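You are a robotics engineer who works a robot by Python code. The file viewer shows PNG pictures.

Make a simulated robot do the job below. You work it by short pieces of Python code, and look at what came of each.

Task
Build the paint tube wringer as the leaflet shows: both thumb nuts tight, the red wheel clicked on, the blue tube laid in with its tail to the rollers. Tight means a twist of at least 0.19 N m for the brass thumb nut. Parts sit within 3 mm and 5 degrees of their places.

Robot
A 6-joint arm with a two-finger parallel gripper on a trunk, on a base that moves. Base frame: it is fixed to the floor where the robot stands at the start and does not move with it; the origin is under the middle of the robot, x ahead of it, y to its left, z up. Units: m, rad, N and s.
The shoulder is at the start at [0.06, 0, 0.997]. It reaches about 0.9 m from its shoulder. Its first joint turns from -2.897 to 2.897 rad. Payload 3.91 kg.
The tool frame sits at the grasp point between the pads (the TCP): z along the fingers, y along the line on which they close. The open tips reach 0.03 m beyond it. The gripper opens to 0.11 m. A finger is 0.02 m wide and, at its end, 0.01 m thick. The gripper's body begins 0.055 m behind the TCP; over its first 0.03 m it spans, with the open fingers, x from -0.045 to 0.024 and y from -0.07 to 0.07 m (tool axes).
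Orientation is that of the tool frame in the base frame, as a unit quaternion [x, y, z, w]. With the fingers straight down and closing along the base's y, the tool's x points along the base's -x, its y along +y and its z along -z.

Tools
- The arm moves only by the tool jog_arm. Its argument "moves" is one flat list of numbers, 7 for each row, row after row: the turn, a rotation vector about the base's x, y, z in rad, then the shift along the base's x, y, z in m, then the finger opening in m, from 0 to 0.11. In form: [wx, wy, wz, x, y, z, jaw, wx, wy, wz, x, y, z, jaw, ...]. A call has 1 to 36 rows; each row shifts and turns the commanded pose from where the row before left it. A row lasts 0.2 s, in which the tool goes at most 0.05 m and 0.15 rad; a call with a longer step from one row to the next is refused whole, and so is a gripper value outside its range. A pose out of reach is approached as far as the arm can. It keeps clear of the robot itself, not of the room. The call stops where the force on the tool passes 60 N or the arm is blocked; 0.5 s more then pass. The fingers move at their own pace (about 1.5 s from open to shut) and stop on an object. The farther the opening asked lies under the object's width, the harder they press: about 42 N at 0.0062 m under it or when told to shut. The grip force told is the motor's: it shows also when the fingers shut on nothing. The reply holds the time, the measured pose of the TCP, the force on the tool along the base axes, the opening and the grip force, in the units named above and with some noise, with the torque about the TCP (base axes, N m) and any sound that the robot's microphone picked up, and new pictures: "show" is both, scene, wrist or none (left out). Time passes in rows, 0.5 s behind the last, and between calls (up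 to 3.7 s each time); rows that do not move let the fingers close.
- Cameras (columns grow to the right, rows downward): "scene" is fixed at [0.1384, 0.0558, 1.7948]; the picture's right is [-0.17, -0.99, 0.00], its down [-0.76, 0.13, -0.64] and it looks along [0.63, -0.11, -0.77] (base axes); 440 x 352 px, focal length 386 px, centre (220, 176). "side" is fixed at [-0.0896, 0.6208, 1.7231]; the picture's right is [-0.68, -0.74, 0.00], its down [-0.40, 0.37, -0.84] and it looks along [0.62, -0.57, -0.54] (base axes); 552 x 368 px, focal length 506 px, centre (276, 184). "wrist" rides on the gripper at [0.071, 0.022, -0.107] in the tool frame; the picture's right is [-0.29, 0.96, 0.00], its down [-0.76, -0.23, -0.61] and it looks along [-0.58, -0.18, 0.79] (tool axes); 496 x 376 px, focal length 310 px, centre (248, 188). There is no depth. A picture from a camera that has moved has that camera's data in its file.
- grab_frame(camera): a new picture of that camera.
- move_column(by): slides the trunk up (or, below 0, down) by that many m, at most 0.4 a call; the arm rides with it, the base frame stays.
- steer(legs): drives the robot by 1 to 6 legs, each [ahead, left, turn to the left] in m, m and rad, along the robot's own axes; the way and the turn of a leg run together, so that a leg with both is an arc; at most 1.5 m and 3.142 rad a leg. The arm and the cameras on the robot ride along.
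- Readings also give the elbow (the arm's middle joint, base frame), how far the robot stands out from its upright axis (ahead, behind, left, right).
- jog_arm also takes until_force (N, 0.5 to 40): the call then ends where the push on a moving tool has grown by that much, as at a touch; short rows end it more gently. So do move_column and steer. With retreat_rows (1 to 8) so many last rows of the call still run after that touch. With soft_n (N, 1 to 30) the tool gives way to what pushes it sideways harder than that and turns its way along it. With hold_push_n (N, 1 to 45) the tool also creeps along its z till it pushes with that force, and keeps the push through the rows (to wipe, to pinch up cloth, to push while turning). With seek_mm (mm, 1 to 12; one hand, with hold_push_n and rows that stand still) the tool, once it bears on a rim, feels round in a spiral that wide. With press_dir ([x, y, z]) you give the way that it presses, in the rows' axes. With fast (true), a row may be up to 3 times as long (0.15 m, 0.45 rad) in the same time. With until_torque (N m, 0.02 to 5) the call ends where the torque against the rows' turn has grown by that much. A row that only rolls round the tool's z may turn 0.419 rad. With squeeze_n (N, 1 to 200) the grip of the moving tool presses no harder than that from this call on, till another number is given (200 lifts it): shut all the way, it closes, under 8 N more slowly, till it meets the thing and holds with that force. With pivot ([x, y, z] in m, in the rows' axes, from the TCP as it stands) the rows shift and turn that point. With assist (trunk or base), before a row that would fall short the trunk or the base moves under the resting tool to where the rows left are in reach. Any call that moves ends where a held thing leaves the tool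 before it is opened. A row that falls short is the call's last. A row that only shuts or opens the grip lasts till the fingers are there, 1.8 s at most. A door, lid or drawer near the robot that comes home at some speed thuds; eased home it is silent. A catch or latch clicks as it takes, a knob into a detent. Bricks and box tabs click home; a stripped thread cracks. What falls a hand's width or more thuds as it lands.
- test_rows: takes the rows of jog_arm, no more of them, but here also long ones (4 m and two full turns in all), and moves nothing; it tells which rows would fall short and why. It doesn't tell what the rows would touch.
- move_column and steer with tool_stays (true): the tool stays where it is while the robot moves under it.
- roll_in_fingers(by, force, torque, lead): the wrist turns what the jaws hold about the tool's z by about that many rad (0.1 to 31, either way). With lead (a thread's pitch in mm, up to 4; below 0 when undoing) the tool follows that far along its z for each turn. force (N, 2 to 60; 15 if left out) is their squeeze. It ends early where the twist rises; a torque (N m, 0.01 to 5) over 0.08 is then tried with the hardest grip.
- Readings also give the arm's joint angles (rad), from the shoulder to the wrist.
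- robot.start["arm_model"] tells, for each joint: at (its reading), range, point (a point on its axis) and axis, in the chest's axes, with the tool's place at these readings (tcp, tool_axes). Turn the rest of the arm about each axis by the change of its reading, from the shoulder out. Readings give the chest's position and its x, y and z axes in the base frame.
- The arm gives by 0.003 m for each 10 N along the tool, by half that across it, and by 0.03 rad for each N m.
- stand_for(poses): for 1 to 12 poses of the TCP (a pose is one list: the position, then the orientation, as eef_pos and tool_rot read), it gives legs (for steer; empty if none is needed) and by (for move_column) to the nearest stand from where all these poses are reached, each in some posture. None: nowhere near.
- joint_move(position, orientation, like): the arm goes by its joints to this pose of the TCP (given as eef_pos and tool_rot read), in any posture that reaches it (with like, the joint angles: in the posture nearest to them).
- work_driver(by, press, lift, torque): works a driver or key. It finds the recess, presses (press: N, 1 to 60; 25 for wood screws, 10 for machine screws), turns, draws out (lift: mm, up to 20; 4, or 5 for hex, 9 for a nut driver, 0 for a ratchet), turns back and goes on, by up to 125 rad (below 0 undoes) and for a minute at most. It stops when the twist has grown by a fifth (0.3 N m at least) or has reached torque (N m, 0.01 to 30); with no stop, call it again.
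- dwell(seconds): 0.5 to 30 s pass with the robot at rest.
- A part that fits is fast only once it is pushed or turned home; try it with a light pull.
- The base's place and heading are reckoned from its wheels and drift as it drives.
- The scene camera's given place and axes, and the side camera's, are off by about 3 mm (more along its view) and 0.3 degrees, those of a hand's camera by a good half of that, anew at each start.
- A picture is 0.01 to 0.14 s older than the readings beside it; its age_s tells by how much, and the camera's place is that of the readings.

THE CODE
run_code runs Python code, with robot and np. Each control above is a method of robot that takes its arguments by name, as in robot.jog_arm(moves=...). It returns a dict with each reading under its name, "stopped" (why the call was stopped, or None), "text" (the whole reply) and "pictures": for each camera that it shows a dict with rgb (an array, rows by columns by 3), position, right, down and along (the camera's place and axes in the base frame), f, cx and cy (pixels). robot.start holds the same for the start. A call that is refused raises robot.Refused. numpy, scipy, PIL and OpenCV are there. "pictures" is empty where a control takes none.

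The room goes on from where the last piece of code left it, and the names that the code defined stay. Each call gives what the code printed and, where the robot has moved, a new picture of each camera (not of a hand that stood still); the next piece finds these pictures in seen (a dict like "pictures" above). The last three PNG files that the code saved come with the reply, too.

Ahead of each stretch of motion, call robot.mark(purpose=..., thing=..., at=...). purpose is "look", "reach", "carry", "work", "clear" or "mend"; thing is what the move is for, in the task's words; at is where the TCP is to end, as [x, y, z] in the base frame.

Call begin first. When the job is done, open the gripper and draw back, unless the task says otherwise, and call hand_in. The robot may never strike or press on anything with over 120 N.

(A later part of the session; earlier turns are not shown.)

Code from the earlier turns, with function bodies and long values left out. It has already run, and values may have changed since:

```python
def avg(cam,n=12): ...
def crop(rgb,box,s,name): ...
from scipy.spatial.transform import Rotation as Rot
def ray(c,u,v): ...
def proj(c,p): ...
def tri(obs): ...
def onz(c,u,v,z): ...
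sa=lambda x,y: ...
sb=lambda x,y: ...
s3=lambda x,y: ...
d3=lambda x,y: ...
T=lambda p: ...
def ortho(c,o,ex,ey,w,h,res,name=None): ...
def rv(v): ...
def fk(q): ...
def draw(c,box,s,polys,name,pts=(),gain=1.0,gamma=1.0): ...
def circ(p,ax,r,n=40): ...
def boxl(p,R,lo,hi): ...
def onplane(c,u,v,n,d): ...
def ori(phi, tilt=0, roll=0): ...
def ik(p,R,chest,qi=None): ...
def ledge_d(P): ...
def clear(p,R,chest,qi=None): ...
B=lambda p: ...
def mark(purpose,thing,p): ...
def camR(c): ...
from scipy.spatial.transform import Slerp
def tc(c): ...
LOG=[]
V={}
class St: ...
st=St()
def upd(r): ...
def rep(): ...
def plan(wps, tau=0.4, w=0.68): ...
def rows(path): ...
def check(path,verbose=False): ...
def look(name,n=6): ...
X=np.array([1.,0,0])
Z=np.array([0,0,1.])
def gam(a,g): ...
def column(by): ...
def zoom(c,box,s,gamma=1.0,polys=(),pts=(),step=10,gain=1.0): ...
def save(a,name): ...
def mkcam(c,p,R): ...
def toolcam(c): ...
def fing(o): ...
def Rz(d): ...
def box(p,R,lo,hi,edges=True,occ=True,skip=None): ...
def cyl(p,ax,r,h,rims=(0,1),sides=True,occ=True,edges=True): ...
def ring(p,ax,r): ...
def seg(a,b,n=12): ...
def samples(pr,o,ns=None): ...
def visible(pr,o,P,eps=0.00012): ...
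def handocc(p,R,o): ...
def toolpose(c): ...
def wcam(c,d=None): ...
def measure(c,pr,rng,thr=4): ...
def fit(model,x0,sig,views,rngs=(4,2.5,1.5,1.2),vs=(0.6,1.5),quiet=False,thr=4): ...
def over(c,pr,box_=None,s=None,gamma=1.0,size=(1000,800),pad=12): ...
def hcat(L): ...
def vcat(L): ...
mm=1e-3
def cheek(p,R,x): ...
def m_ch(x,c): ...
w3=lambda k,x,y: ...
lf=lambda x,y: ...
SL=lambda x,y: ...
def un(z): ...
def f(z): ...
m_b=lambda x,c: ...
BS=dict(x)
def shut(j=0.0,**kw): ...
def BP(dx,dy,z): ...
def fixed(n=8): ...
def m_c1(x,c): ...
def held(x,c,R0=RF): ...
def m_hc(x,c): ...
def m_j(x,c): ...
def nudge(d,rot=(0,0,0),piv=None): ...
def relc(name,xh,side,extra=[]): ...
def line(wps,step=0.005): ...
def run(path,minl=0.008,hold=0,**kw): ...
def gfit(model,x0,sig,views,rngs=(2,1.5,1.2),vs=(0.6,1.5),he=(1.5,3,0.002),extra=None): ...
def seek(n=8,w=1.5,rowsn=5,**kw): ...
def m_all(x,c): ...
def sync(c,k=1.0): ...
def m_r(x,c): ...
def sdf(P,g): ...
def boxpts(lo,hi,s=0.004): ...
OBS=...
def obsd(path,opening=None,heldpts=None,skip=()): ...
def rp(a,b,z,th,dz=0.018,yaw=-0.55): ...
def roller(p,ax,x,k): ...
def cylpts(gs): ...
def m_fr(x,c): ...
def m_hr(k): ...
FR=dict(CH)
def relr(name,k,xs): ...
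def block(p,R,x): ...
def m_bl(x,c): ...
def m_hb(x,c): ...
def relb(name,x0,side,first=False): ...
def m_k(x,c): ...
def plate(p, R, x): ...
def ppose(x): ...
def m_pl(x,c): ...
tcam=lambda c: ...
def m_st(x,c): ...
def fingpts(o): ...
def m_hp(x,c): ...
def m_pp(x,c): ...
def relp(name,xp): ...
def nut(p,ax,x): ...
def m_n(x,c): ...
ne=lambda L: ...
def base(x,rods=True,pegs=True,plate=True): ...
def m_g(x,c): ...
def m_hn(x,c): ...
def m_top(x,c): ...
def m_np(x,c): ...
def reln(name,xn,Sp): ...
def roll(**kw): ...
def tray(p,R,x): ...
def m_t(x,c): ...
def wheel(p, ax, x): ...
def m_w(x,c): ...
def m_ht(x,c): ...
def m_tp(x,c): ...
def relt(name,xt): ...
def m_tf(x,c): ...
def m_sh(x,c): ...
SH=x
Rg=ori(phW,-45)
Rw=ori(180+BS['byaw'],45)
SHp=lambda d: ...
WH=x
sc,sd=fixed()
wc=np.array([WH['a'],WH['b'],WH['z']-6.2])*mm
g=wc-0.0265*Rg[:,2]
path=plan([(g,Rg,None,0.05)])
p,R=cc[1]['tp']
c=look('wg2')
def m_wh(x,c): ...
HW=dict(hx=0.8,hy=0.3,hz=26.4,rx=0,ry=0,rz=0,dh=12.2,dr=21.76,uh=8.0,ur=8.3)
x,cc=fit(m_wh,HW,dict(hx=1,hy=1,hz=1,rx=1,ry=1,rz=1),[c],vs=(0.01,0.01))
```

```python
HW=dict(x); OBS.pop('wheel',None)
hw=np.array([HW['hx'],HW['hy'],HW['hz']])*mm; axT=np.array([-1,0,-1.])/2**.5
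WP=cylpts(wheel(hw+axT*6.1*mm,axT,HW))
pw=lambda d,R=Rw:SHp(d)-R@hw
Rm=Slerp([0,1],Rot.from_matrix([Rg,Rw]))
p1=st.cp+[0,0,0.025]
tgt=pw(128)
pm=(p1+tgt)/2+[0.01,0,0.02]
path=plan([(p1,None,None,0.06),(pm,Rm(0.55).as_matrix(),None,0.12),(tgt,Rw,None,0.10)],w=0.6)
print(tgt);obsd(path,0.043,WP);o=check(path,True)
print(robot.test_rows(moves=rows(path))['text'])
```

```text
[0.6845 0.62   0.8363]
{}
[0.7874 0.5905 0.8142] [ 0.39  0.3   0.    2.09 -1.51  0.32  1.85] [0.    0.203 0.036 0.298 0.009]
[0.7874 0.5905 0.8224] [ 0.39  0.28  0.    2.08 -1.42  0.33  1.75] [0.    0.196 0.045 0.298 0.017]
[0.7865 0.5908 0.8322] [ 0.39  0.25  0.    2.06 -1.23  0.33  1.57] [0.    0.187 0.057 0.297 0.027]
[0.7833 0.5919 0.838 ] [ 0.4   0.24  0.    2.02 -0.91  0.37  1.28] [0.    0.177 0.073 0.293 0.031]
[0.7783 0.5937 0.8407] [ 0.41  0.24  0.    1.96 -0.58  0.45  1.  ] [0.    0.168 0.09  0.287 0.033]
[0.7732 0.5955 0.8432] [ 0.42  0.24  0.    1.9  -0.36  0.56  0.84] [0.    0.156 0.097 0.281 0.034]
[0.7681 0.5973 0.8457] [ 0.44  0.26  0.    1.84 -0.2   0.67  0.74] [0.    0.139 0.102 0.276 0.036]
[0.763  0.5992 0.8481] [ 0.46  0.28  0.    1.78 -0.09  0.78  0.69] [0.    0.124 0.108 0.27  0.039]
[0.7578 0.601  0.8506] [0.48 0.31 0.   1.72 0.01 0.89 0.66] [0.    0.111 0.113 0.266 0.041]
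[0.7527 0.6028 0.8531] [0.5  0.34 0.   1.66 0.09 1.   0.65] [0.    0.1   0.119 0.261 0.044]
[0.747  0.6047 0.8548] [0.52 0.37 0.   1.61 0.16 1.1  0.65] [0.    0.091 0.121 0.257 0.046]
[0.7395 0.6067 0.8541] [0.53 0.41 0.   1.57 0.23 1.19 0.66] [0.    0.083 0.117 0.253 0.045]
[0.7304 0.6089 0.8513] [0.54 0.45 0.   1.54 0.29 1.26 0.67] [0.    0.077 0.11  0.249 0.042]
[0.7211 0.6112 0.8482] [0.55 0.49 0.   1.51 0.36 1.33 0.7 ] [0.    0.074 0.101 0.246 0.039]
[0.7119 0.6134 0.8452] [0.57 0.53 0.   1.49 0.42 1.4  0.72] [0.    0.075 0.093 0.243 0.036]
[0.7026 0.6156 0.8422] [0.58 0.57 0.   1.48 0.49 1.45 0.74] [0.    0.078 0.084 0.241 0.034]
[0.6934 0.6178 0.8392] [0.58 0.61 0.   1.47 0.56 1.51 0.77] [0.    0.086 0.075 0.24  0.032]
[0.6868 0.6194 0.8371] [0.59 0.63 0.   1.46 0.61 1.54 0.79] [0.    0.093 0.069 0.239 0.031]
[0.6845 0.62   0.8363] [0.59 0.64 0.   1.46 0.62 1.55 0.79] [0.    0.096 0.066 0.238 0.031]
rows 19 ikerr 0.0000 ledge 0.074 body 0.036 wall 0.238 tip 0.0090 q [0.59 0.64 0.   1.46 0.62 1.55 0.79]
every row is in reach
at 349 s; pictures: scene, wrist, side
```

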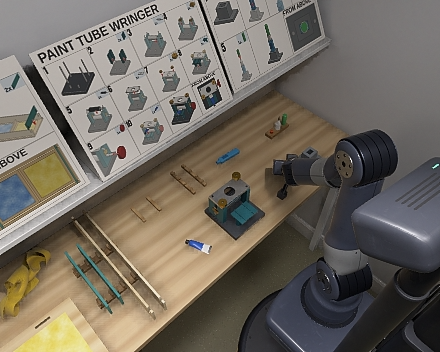

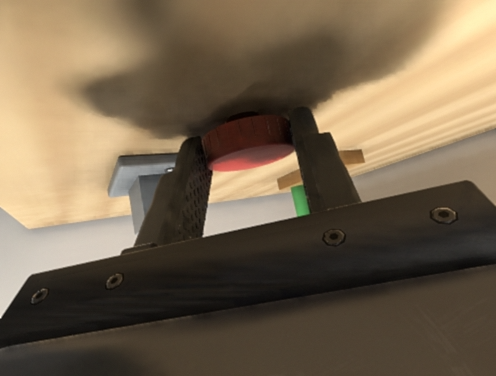

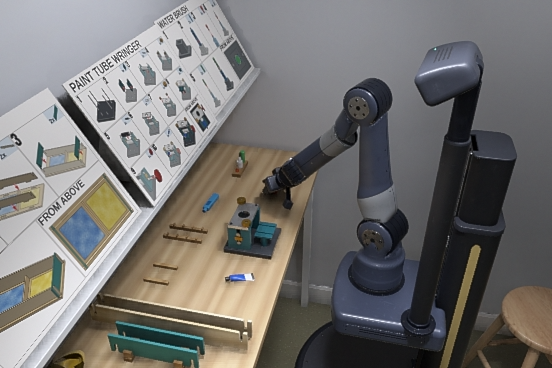

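```python
mark('carry','red wheel',pw(100))
run(path)
c=look('wp')
print(FR,SH)
def m_sw(x,c):
    return m_fr(x,c)+ne(OBS['plate']+OBS['nuts']+OBS['tray']+OBS['black'])+m_wh(x,c)
cc=[wcam(c)]
save(hcat([zoom(c,(0,0,496,376),2,step=50),over(cc[0],m_top(FR,cc[0])+OBS['steel']+m_wh(HW,cc[0]),(0,0,496,376),2)]),'a.png')
```

```text
rows 19 ikerr 0.0000 ledge 0.074 body 0.036 wall 0.238 tip 0.0090 q [0.59 0.64 0.   1.46 0.62 1.55 0.79]
t 353.3 stop: None | p [0.6854 0.6198 0.8366] d(mm) [ 0.9 -0.2  0.3] dR(mrad) [-6.2  4.4 -1.1] F [ 0.4 -0.4 -0.8] M [ 0.02 -0.01  0.  ] open 0.0428 grip 41.5 chest z 0.8684
   > joints allow a turn about the tool's z of: [2.094, -3.665]
wp cam in cmd frame [ 0.0688  0.0222 -0.1082] in read frame [ 0.0698  0.0216 -0.1072] [-0.2947  0.9555  0.0058 -0.7617 -0.2312 -0.6052 -0.5771 -0.1827  0.796 ]
{'a': np.float64(230.023142724118), 'b': np.float64(574.019108485095), 'z': np.float64(776.8465232858388), 'yaw': np.float64(20.423722620919513), 'a1': np.float64(271.7136013908624), 'b1': np.float64(722.7694673060864), 'yaw1': np.float64(37.75509417731706), 'w': np.float64(63.79760373111403), 't': np.float64(13.672178877648928), 'h': np.float64(71.96103794780036), 'sw': np.float64(11.55581972435121), 'sz': np.float64(20.638406333119267), 'hs': np.float64(44.05), 'hr': np.float64(3.855463608639298), 'ho': np.float64(0.0060593910230826355), 'ba': np.float64(538.0491315016665), 'bb': np.float64(621.6649165583805), 'bz': np.float64(793.1853696932891), 'byaw': np.float64(-0.5787113213741648), 'bw': np.float64(129.08283634890452), 'bf': np.float64(94.41520626644233), 'bk': np.float64(44.02588949236329), 'bt': np.float64(13.519787194814615), 'rs': np.float64(100.20202689524827), 'rr': np.float64(2.933991540172344), 'h1': np.float64(94.01793496899525), 'h2': np.float64(85.15025087697897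), 'ps': np.float64(44.10790181738999), 'pb': np.float64(64.22293577776671), 'pr': np.float64(2.9050772770594224), 'ph': np.float64(16.176661770233935), 'pr2': np.float64(1.8750067368798742), 'sa': np.float64(524.4468088751006), 'sb': np.float64(771.7839331127797), 'syaw': np.float64(-0.5672939935694298), 'sL': np.float64(75.84619841955126), 'sr': np.float64(13.933887643498357), 'sjl': np.float64(21.904161735828733), 'sjl2': np.float64(30.234826652314908), 'er': np.float64(3.604216981343322), 'el': np.float64(15.272630889288656), 'jr': np.float64(5.0), 'ka': np.float64(525.1153903621229), 'kb': np.float64(833.8635619115666), 'kz': np.float64(803.6511204288588), 'kyaw': np.float64(-0.2622702888955253), 'kL': np.float64(76.01522698730416), 'kr': np.float64(13.617849489146217), 'kjl': np.float64(22.69828163027763), 'kjl2': np.float64(19.998151012561355), 'cl': np.float64(4.250451177117354), 'cr': np.float64(7.87288029076242), 'Lx': np.float64(0.06478836993767252), 'Ly': np.float64(-0.14778664232755978), 'Lr': np.float64(0.18392410177398844), 'Rx': np.float64(0.04929759879181339), 'Ry': np.float64(0.26580051274598665), 'Rr': np.float64(-0.9169171150815614), 'tr1': np.float64(2.086664824091054), 'tr2': np.float64(1.8103285798588007), 'pl': np.float64(115.06369849300746), 'pw': np.float64(57.72893559019079), 'pt': np.float64(8.0), 'pc': np.float64(17.02864871726582), 'phr': np.float64(3.7352922661480723), 'Px': np.float64(0.07651978088810896), 'Py': np.float64(-0.012081932186233532), 'Pr': np.float64(-0.004814684757699264)} {'a': np.float64(230.023142724118), 'b': np.float64(574.019108485095), 'z': np.float64(776.8465232858388), 'yaw': np.float64(20.423722620919513), 'a1': np.float64(271.7136013908624), 'b1': np.float64(722.7694673060864), 'yaw1': np.float64(37.75509417731706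), 'w': np.float64(63.79760373111403), 't': np.float64(13.672178877648928), 'h': np.float64(71.96103794780036), 'sw': np.float64(11.55581972435121), 'sz': np.float64(20.638406333119267), 'hs': np.float64(44.05), 'hr': np.float64(3.855463608639298), 'ho': np.float64(0.0060593910230826355), 'ba': np.float64(538.0491315016665), 'bb': np.float64(621.6649165583805), 'bz': np.float64(793.1853696932891), 'byaw': np.float64(-0.5787113213741648), 'bw': np.float64(129.08283634890452), 'bf': np.float64(94.41520626644233), 'bk': np.float64(44.02588949236329), 'bt': np.float64(13.519787194814615), 'rs': np.float64(100.20202689524827), 'rr': np.float64(2.933991540172344), 'h1': np.float64(94.01793496899525), 'h2': np.float64(85.15025087697897), 'ps': np.float64(44.10790181738999), 'pb': np.float64(64.22293577776671), 'pr': np.float64(2.9050772770594224), 'ph': np.float64(16.176661770233935), 'pr2': np.float64(1.8750067368798742), 'sa': np.float64(524.4468088751006), 'sb': np.float64(771.7839331127797), 'syaw': np.float64(-0.5672939935694298), 'sL': np.float64(75.84619841955126), 'sr': np.float64(13.933887643498357), 'sjl': np.float64(21.904161735828733), 'sjl2': np.float64(30.234826652314908), 'er': np.float64(3.9016272919057995), 'el': np.float64(15.763487509541154), 'jr': np.float64(5.067985106014497), 'ka': np.float64(525.1153903621229), 'kb': np.float64(833.8635619115666), 'kz': np.float64(803.6511204288588), 'kyaw': np.float64(-0.2622702888955253), 'kL': np.float64(76.01522698730416), 'kr': np.float64(13.617849489146217), 'kjl': np.float64(22.69828163027763), 'kjl2': np.float64(19.998151012561355), 'cl': np.float64(4.250451177117354), 'cr': np.float64(7.87288029076242), 'Lx': np.float64(0.06478836993767252), 'Ly': np.float64(-0.14778664232755978), 'Lr': np.float64(0.18392410177398844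), 'Rx': np.float64(0.04929759879181339), 'Ry': np.float64(0.26580051274598665), 'Rr': np.float64(-0.9169171150815614), 'tr1': np.float64(2.086664824091054), 'tr2': np.float64(1.8103285798588007), 'pl': np.float64(115.06369849300746), 'pw': np.float64(57.72893559019079), 'pt': np.float64(8.0), 'pc': np.float64(17.02864871726582), 'phr': np.float64(3.7352922661480723), 'Px': np.float64(0.07651978088810896), 'Py': np.float64(-0.012081932186233532), 'Pr': np.float64(-0.004814684757699264), 'sx': np.float64(-0.42857918021042285), 'sy': np.float64(-0.17586444392874834), 'sh': np.float64(25.521030183872853)}
at 353 s; pictures: scene, wrist, side, a.png
```

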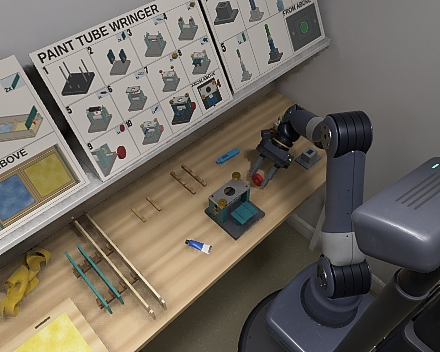

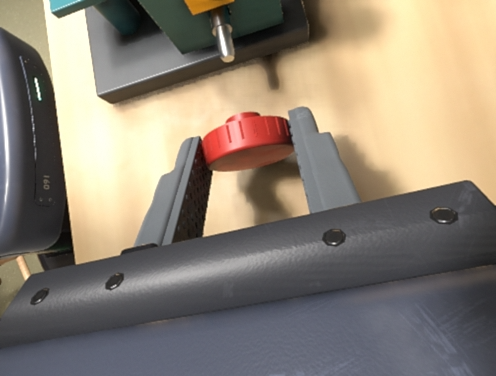

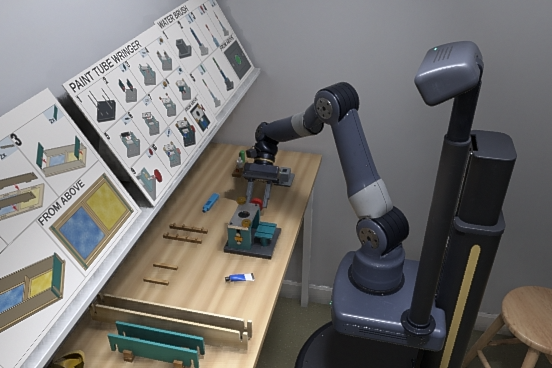

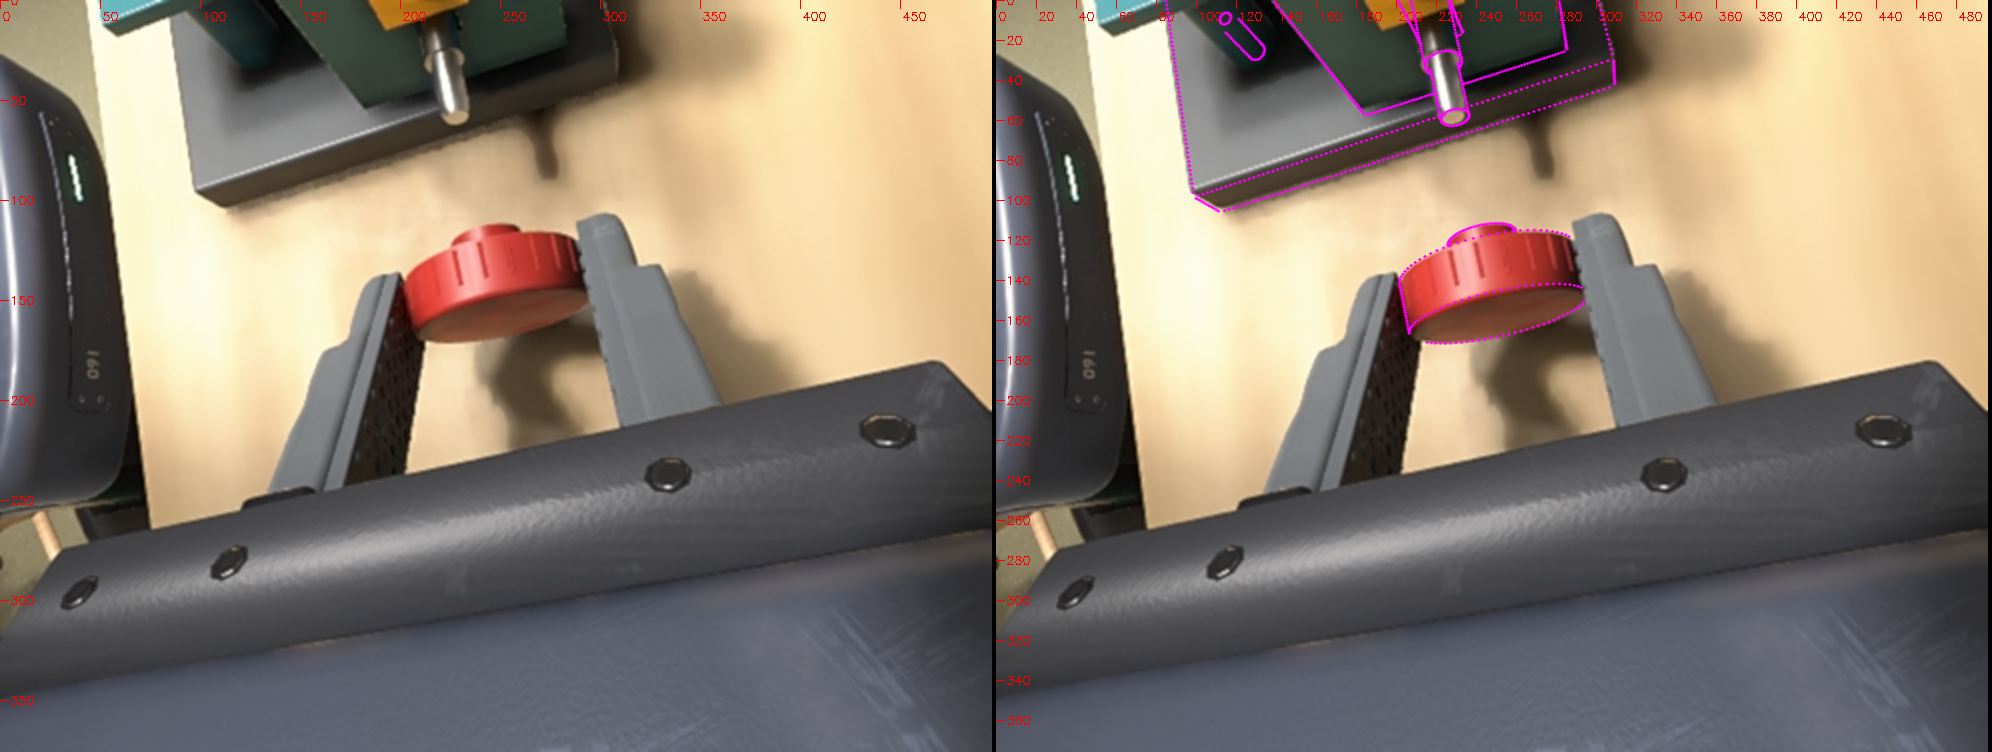

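```python
Ux=Rz(BS['byaw'])@X
def shaft(x):
    o=lambda d:BP(d*mm,x['sy']*mm,(x['bz']+x['sh'])*mm)
    return [cyl(o(57),Ux,x['jr']*mm,(x['s1']-57)*mm,rims=(1,)),cyl(o(x['s1']),Ux,x['er']*mm,(x['s2']-x['s1']-1.5)*mm,rims=()),ring(o(x['s2']),Ux,x['er2']*mm)]
def m_sw(x,c):
    return m_fr(x,c)+shaft(x)+ne(OBS['plate']+OBS['nuts']+OBS['tray']+OBS['black'])+m_wh(x,c)+ne([box(BP(0.057,0,0.8237),Rz(BS['byaw']),[0,-.014,0],[0.004,0.014,0.018])])
SW=dict(SH);SW.update(HW);SW.update(s1=67.7,s2=83.5,er2=2.8)
x,cc=fit(m_sw,SW,dict(hx=.5,hy=.5,hz=.7,rx=.7,ry=.7,rz=.7,s1=1,s2=1,er2=.5,er=.2,jr=.1,sy=.3,sh=.3,uh=.5,ur=.3),[c],vs=(1,3))
def wrep(x,c):
    p,R=held(x,c,np.eye(3));ax=R@axT;hub=p-ax*(x['dh']/2+x['uh'])*mm
    o=BP(0,x['sy']*mm,(x['bz']+x['sh'])*mm);Rb=Rz(BS['byaw'])
    print('hub face (d,lat,up) mm',np.round(Rb.T@(hub-o)*1e3,2),'axis err deg',np.round(np.degrees((Rb.T@ax)[1:]),2),'tool-cmd',np.round((c['tp'][0]-st.cp)*1e3,2))
    return Rb.T@(hub-o)*1e3,Rb.T@ax
wrep(x,cc[0])
save(hcat([zoom(c,(180,0,320,180),5),over(cc[0],m_sw(x,cc[0]),(80,0,320,180),5)]),'a.png')
```

```text
er=3.86(0.07) jr=5.09(0.06) sy=0.02(0.11) sh=25.42(0.28) hx=0.38(0.21) hy=0.10(0.11) hz=25.26(0.38) rx=0.05(0.52) ry=0.02(0.23) rz=-0.05(0.52) uh=8.11(0.12) ur=8.57(0.12) s1=68.27(0.26) s2=84.24(0.23) er2=2.96(0.09) | n [309] rms 0.23
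   view corr [[1.2, 0.9, -1.2, -1.2, -2.9, 3.8]]
hub face (d,lat,up) mm [116.94   0.87  -0.73] axis err deg [ 0.25 -0.15] tool-cmd [ 2.88  1.23 -0.92]
at 353 s; pictures: a.png
```

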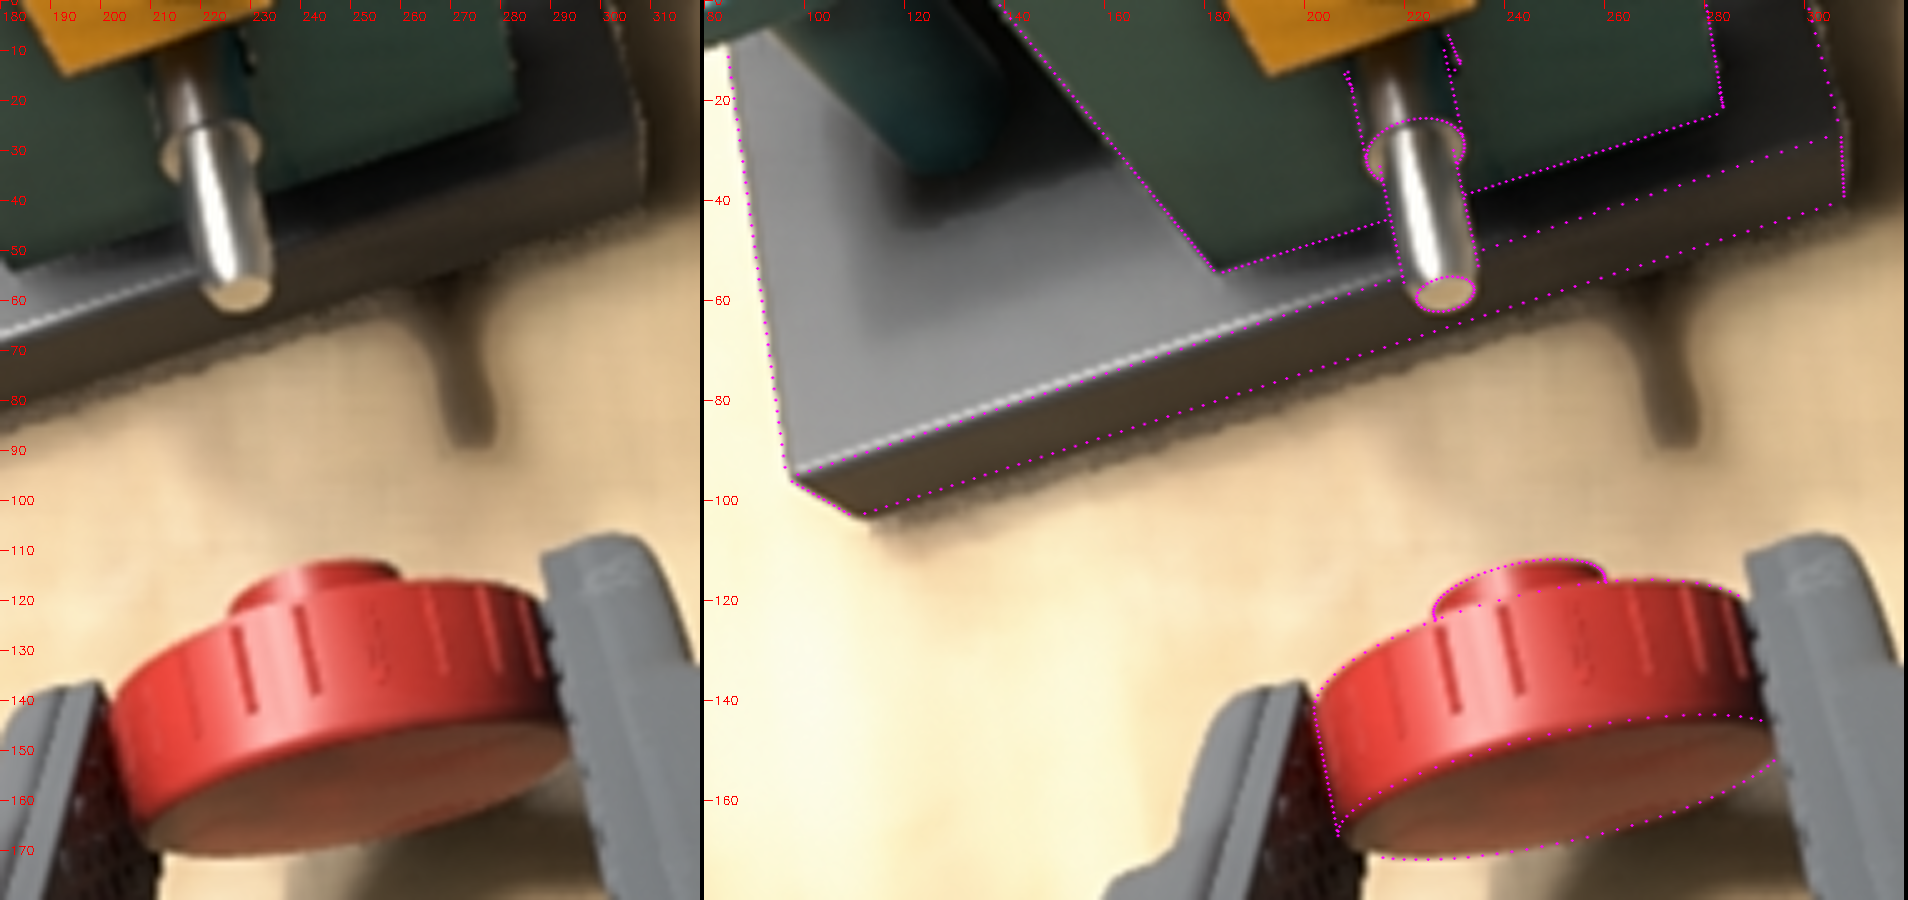

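```python
SW=dict(x)
last=None
for p,R,r in LOG:
    if r['grip_force']>5 and (last is None or abs(r['opening']-last)>0.0005): print(r['clock'],r['opening'],r['grip_force']);last=r['opening']
sc,sd=fixed(12)
pr=m_top(FR,cc[0])+shaft(SW)+m_wh(SW,cc[0])
save(hcat([zoom(sc,(200,150,290,245),8,gamma=0.7),over(sc,pr,(200,150,290,245),8,gamma=0.7)]),'a.png')
save(hcat([zoom(sd,(215,175,295,265),8,gamma=0.7),over(sd,pr,(215,175,295,265),8,gamma=0.7)]),'b.png')
```

```text
17.9 0.0638 41.9
73.7 0.0269 42.2
89.7 0.0202 42.4
119.7 0.0267 42.4
135.8 0.0571 42.0
150.1 0.0246 41.7
333.0 0.0671 41.7
349.0 0.0428 41.5
at 353 s; pictures: a.png, b.png
```

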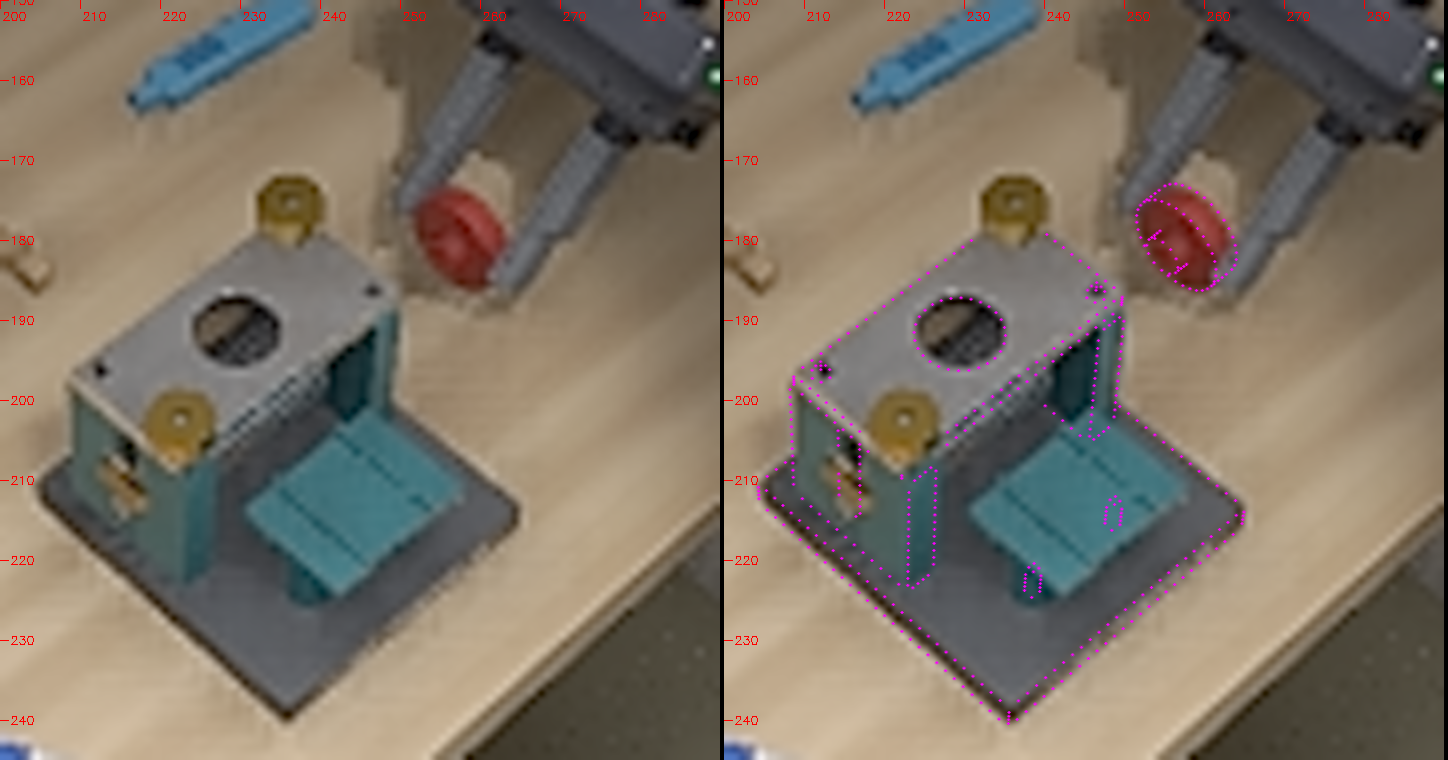

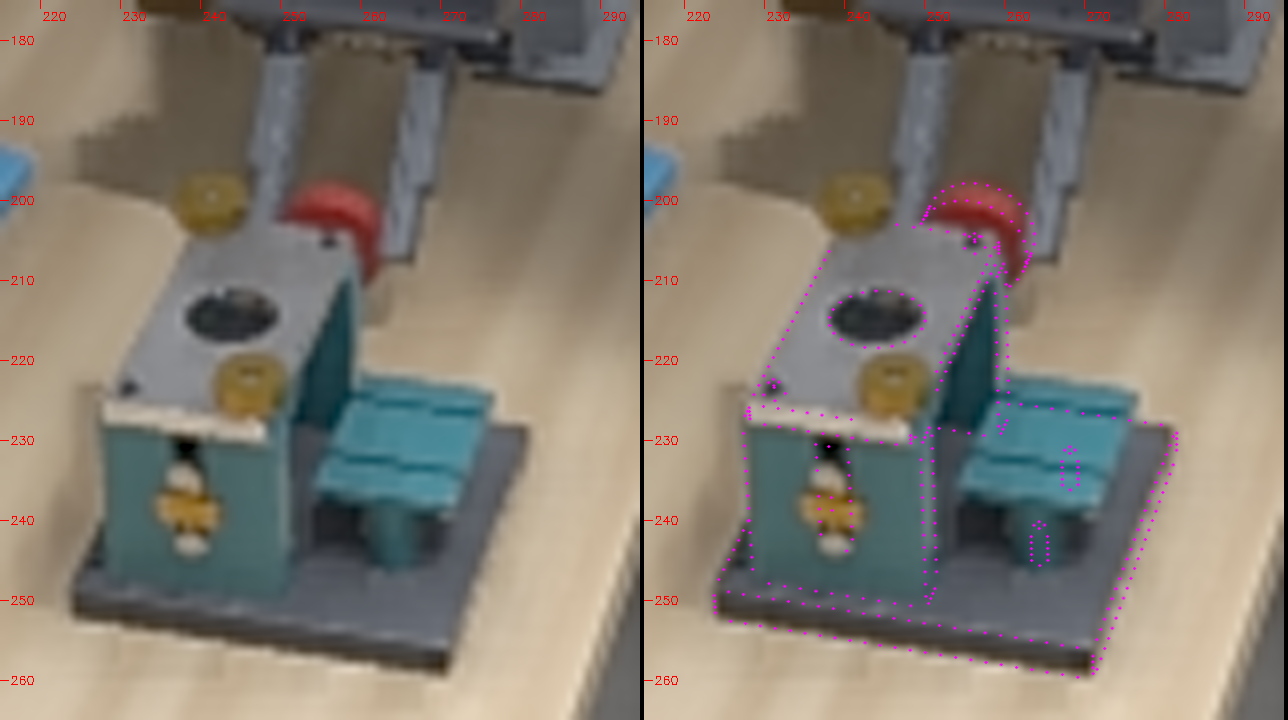

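```python
SW['dr']=21.88
SG=dict(hx=.5,hy=.2,hz=1,rx=.3,ry=.5,rz=.3,s1=.5,s2=.5,er2=.3,er=.2,jr=.1,sy=.3,sh=.3,uh=.3,ur=.3)
x,cc=fit(m_sw,SW,SG,[c],vs=(1,3));h,a=wrep(x,cc[0]);SW=dict(x)
d=Rz(BS['byaw'])@np.array([87.5-h[0],-h[1],-h[2]])
p,R=nudge(d,(0,-0.1,-0.2),(hw-axT*0.014)*1e3)
path=plan([(p,R,None,0.04)]);obsd(path,0.043,WP)
run(path)
c2=look('wp2')
x,cc=fit(m_sw,SW,SG,[c,c2],vs=(1,3));h,a=wrep(x,cc[1])
save(hcat([zoom(c2,(160,0,340,190),5),over(cc[1],m_sw(x,cc[1]),(80,0,340,190),4)]),'a.png')
```

```text
er=3.84(0.08) jr=5.09(0.07) sy=0.08(0.11) sh=25.39(0.26) hx=0.19(0.21) hy=0.10(0.11) hz=25.55(0.39) rx=0.05(0.25) ry=0.11(0.21) rz=-0.05(0.25) uh=8.15(0.11) ur=8.62(0.12) s1=68.29(0.23) s2=84.26(0.20) er2=2.96(0.09) | n [299] rms 0.23
   view corr [[1.1, 1.0, -1.2, -1.6, -2.5, 4.1]]
hub face (d,lat,up) mm [116.81   0.84  -1.08] axis err deg [ 0.27 -0.27] tool-cmd [ 2.87  1.29 -1.  ]
{'held-steel': (4.1, 5)}
rows 6 ikerr 0.0000 ledge 0.096 body 0.066 wall 0.238 tip 0.0311 q [0.54 0.6  0.   1.53 0.65 1.5  0.82]
t 355.5 stop: None | p [0.6551 0.6192 0.8379] d(mm) [-0.  -0.1  0.5] dR(mrad) [-4.4  2.9  1.6] F [ 0.8  0.1 -0.6] M [0.   0.02 0.  ] open 0.0428 grip 41.9 chest z 0.8685
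   > joints allow a turn about the tool's z of: [2.094, -3.84]
wp2 cam in cmd frame [ 0.069   0.0221 -0.1066] in read frame [ 0.0691  0.0216 -0.1062] [-0.2925  0.9562  0.0059 -0.7601 -0.2288 -0.6081 -0.5801 -0.1824  0.7938]
er=3.07(0.05) jr=4.93(0.07) sy=0.89(0.07) sh=25.15(0.26) hx=0.13(0.18) hy=0.06(0.09) hz=25.67(0.33) rx=0.05(0.24) ry=0.04(0.17) rz=-0.05(0.24) uh=8.19(0.09) ur=8.65(0.10) s1=68.31(0.19) s2=84.31(0.17) er2=2.94(0.15) | n [304, 370] rms 0.27
   view corr [[1.1, 1.0, -1.2, -1.7, -3.0, 4.4], [1.4, 0.9, -0.9, -3.7, -0.9, 6.1]]
hub face (d,lat,up) mm [86.75 -1.05 -0.02] axis err deg [ 0.33 -0.05] tool-cmd [ 2.19  1.26 -1.09]
at 356 s; pictures: scene, wrist, side, a.png
```

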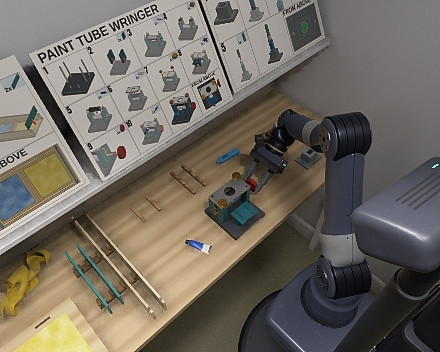

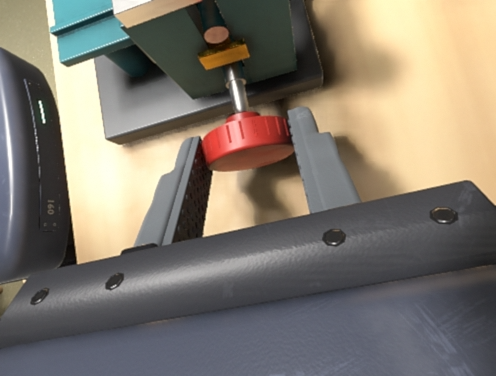

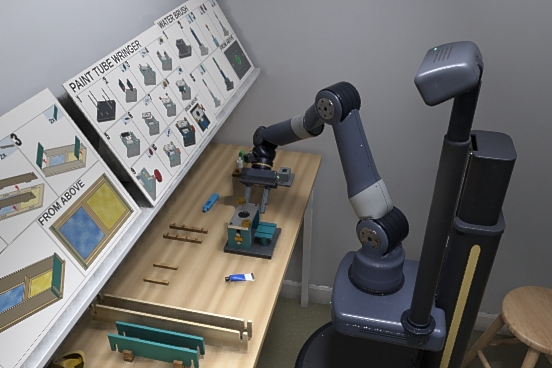

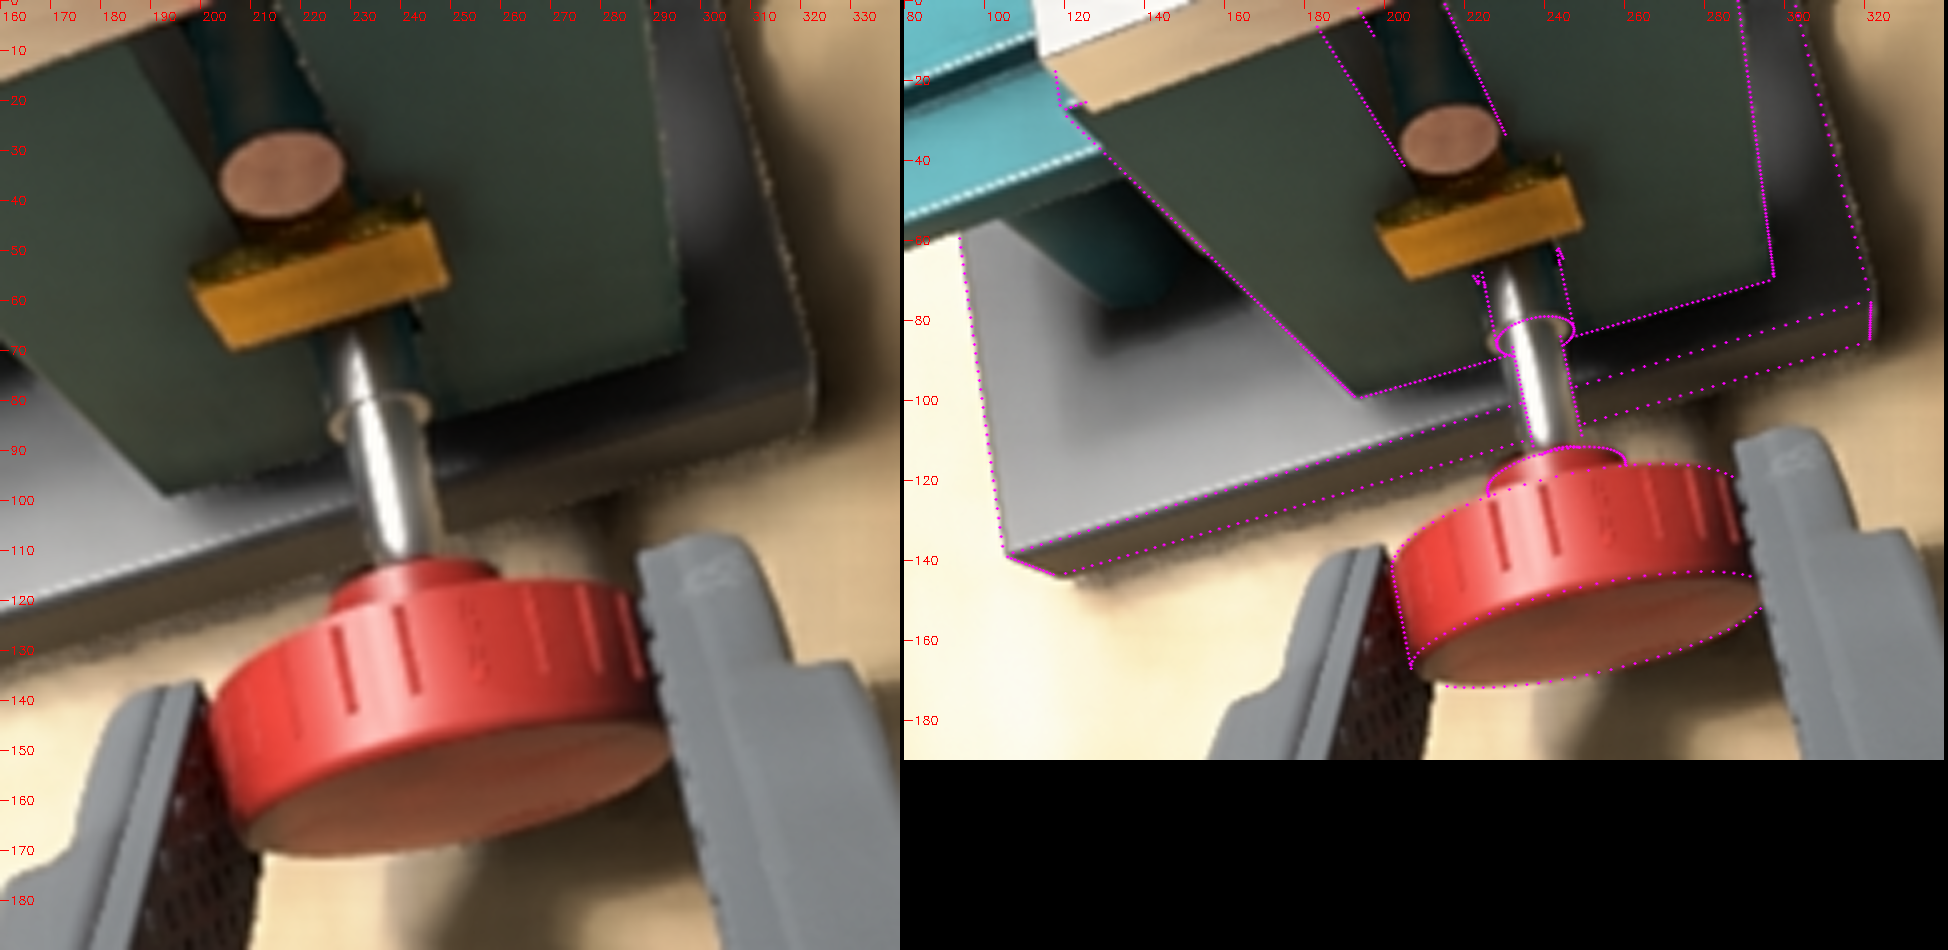

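```python
SG2=dict(hx=.5,hy=.2,hz=.5,rx=.3,ry=.5,rz=.3,s1=.5)
x,cc=fit(m_sw,SW,SG2,[c2],vs=(1,3));h,a=wrep(x,cc[0])
P0=st.cp.copy();H0=h[0];Pm0=st.p.copy()
tgt=P0-Ux*(H0-67.0)*mm
mark('work','red wheel',tgt)
r=run(line([(tgt,None)],0.002),until_force=6)
print('hub d by kinematics',H0+(st.p-Pm0)@Ux*1e3)
c3=look('wp3')
x,cc=fit(m_sw,SW,SG2,[c3],vs=(1.5,3));h,a=wrep(x,cc[0])
save(hcat([zoom(c3,(160,0,340,190),5),over(cc[0],m_sw(x,cc[0]),(80,0,340,190),4)]),'a.png')
```

```text
hx=0.30(0.16) hy=0.10(0.09) hz=25.45(0.30) rx=0.04(0.25) ry=0.09(0.21) rz=-0.04(0.25) s1=67.88(0.11) | n [381] rms 0.28
   view corr [[1.4, 1.0, -0.8, -3.8, -0.6, 6.5]]
hub face (d,lat,up) mm [86.85 -0.12  0.06] axis err deg [ 0.35 -0.12] tool-cmd [ 2.22  1.34 -1.07]
rows 10 ikerr 0.0000 ledge 0.095 body 0.068 wall 0.239 tip 0.0321 q [0.5  0.58 0.   1.57 0.67 1.47 0.83]
t 357.9 stop: None | p [0.6363 0.62   0.8396] d(mm) [1.  0.5 2.2] dR(mrad) [-3.5  3.4 -0.7] F [2.6 2.6 1.8] M [ 0.02 -0.01 -0.02] open 0.0428 grip 41.8 chest z 0.8685
   > joints allow a turn about the tool's z of: [2.094, -3.84]
   > heard: snap
hub d by kinematics 68.04519231224296
wp3 cam in cmd frame [ 0.0704  0.0232 -0.1104] in read frame [ 0.07    0.0223 -0.1079] [-0.2914  0.9566  0.004  -0.7606 -0.2291 -0.6075 -0.5803 -0.18    0.7943]
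hx=0.49(0.16) hy=0.18(0.10) hz=25.42(0.30) rx=-0.04(0.26) ry=-0.49(0.19) rz=0.04(0.26) s1=68.29(0.50) | n [338] rms 0.26
   view corr [[1.9, -0.5, -0.6, -9.0, -2.8, -1.5]]
hub face (d,lat,up) mm [68.81 -0.3   2.85] axis err deg [-0.3   0.58] tool-cmd [4.11 0.79 1.78]
at 358 s; pictures: scene, wrist, side, a.png
```

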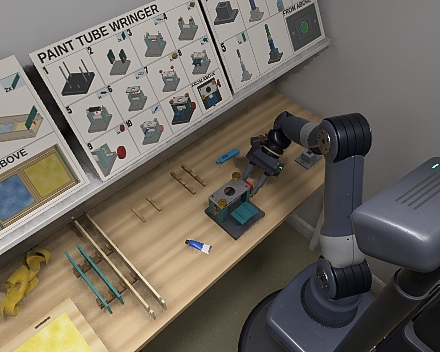

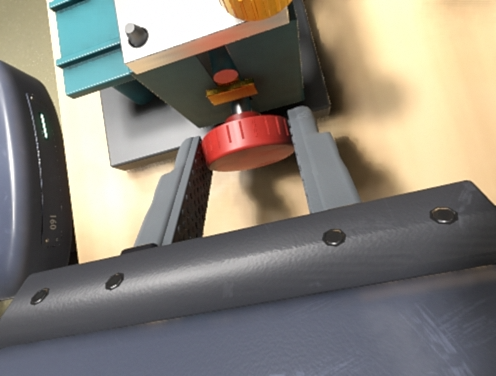

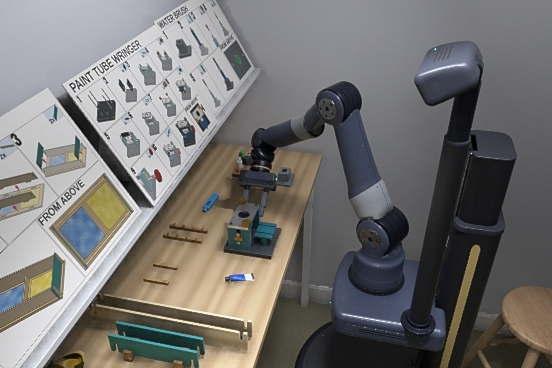

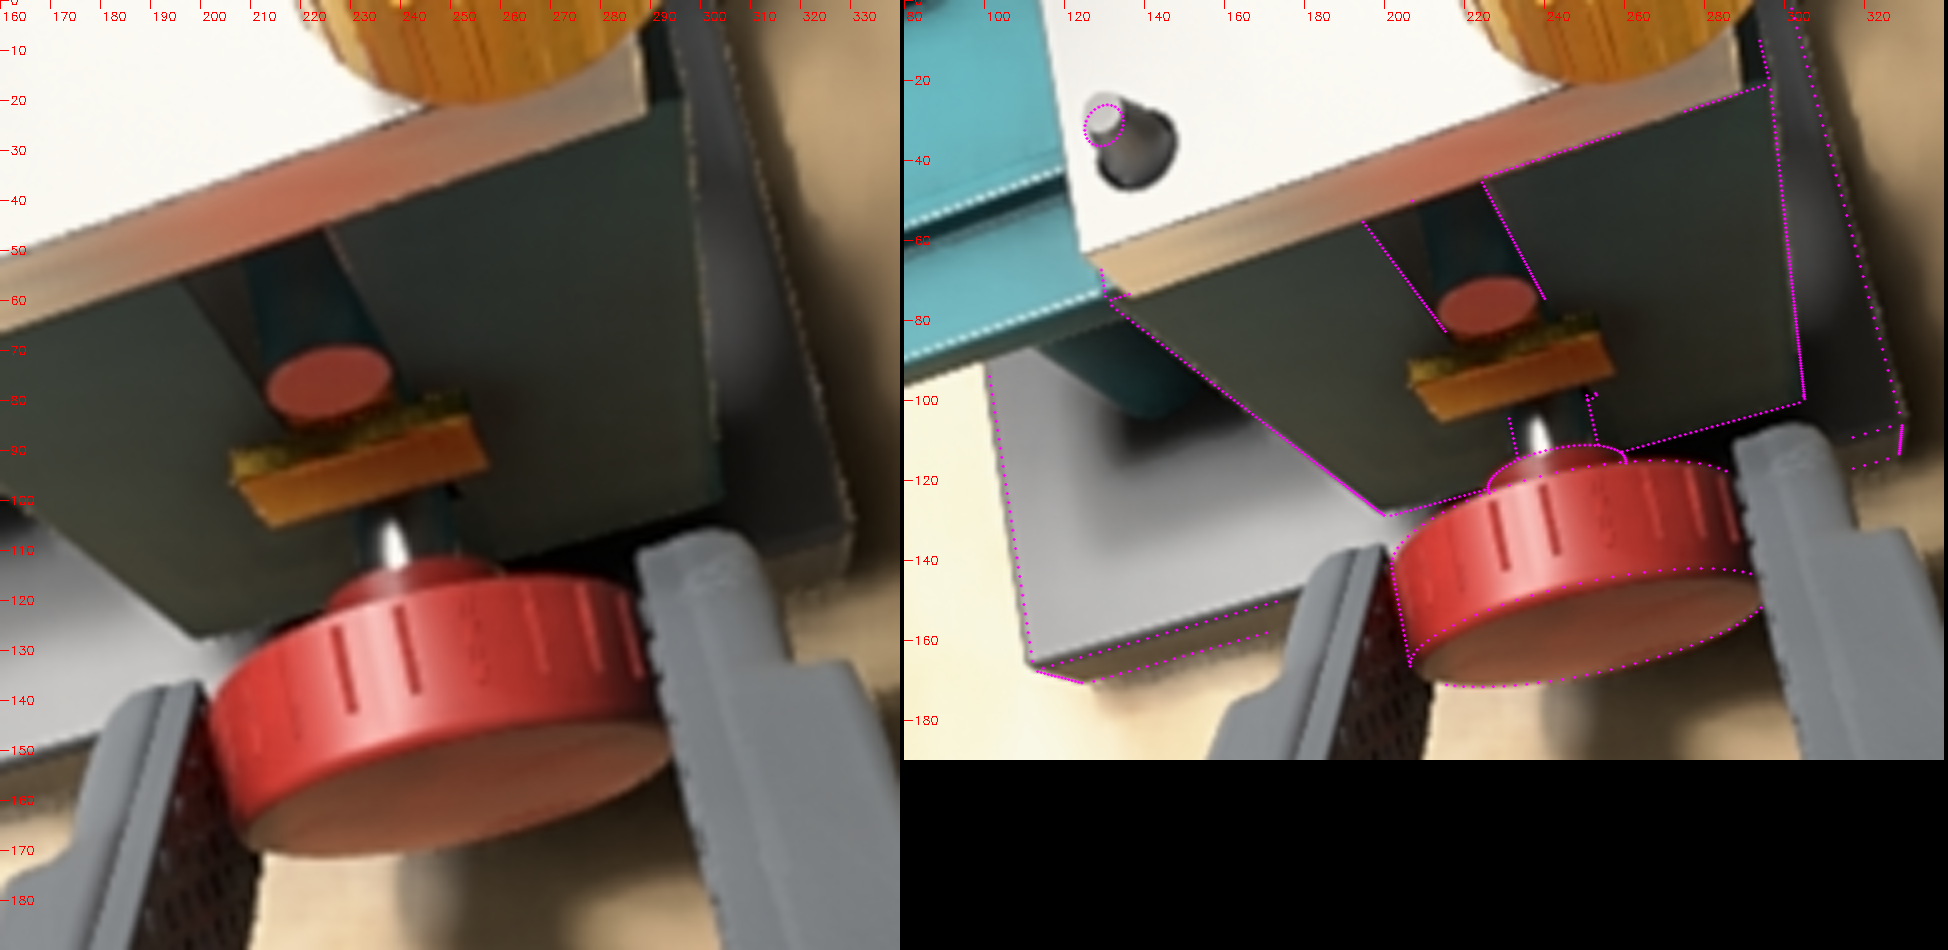

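```python
tgt=st.cp+Ux*4.5*mm+np.array([0,0.4,0.8])*mm
mark('work','red wheel',tgt)
r=run(line([(tgt,None)],0.0006),until_force=4.5,hold=2)
print('hub d by kinematics',H0+(st.p-Pm0)@Ux*1e3)
c4=look('wp4')
x,cc=fit(m_sw,SW,SG2,[c4],vs=(1.5,3));h,a=wrep(x,cc[0])
save(hcat([zoom(c3,(160,0,340,190),5),zoom(c4,(160,0,340,190),5)]),'a.png')
```

```text
rows 8 ikerr 0.0000 ledge 0.095 body 0.068 wall 0.238 tip 0.0322 q [0.51 0.58 0.   1.56 0.67 1.48 0.83]
t 360.0 stop: stopped in row 8: the force on the tool changed by as much as was asked; the commanded pose now lies on the row's line, as far along as the tool got | p [0.6389 0.6202 0.8392] d(mm) [-0.2  0.4  1.1] dR(mrad) [-5.7  1.4  3.2] F [-1.9 -1.5  2.6] M [-0.02  0.04  0.07] open 0.0428 grip 41.5 chest z 0.8685
   > joints allow a turn about the tool's z of: [2.094, -3.84]
   > stopped in row 8: the force on the tool changed by as much as was asked; the commanded pose now lies on the row's line, as far along as the tool got
hub d by kinematics 70.59572889463762
wp4 cam in cmd frame [ 0.0712  0.0222 -0.1066] in read frame [ 0.0704  0.021  -0.1061] [-0.2922  0.9563  0.0074 -0.7608 -0.2278 -0.6079 -0.5796 -0.1831  0.794 ]
hx=0.47(0.16) hy=0.22(0.10) hz=25.45(0.31) rx=-0.01(0.26) ry=-0.50(0.19) rz=0.01(0.26) s1=68.29(0.50) | n [328] rms 0.28
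   view corr [[0.9, 0.8, -0.6, -1.7, -6.6, 6.4]]
hub face (d,lat,up) mm [69.4   0.38  1.82] axis err deg [0.35 0.84] tool-cmd [0.82 1.41 0.26]
at 360 s; pictures: scene, wrist, side, a.png
```

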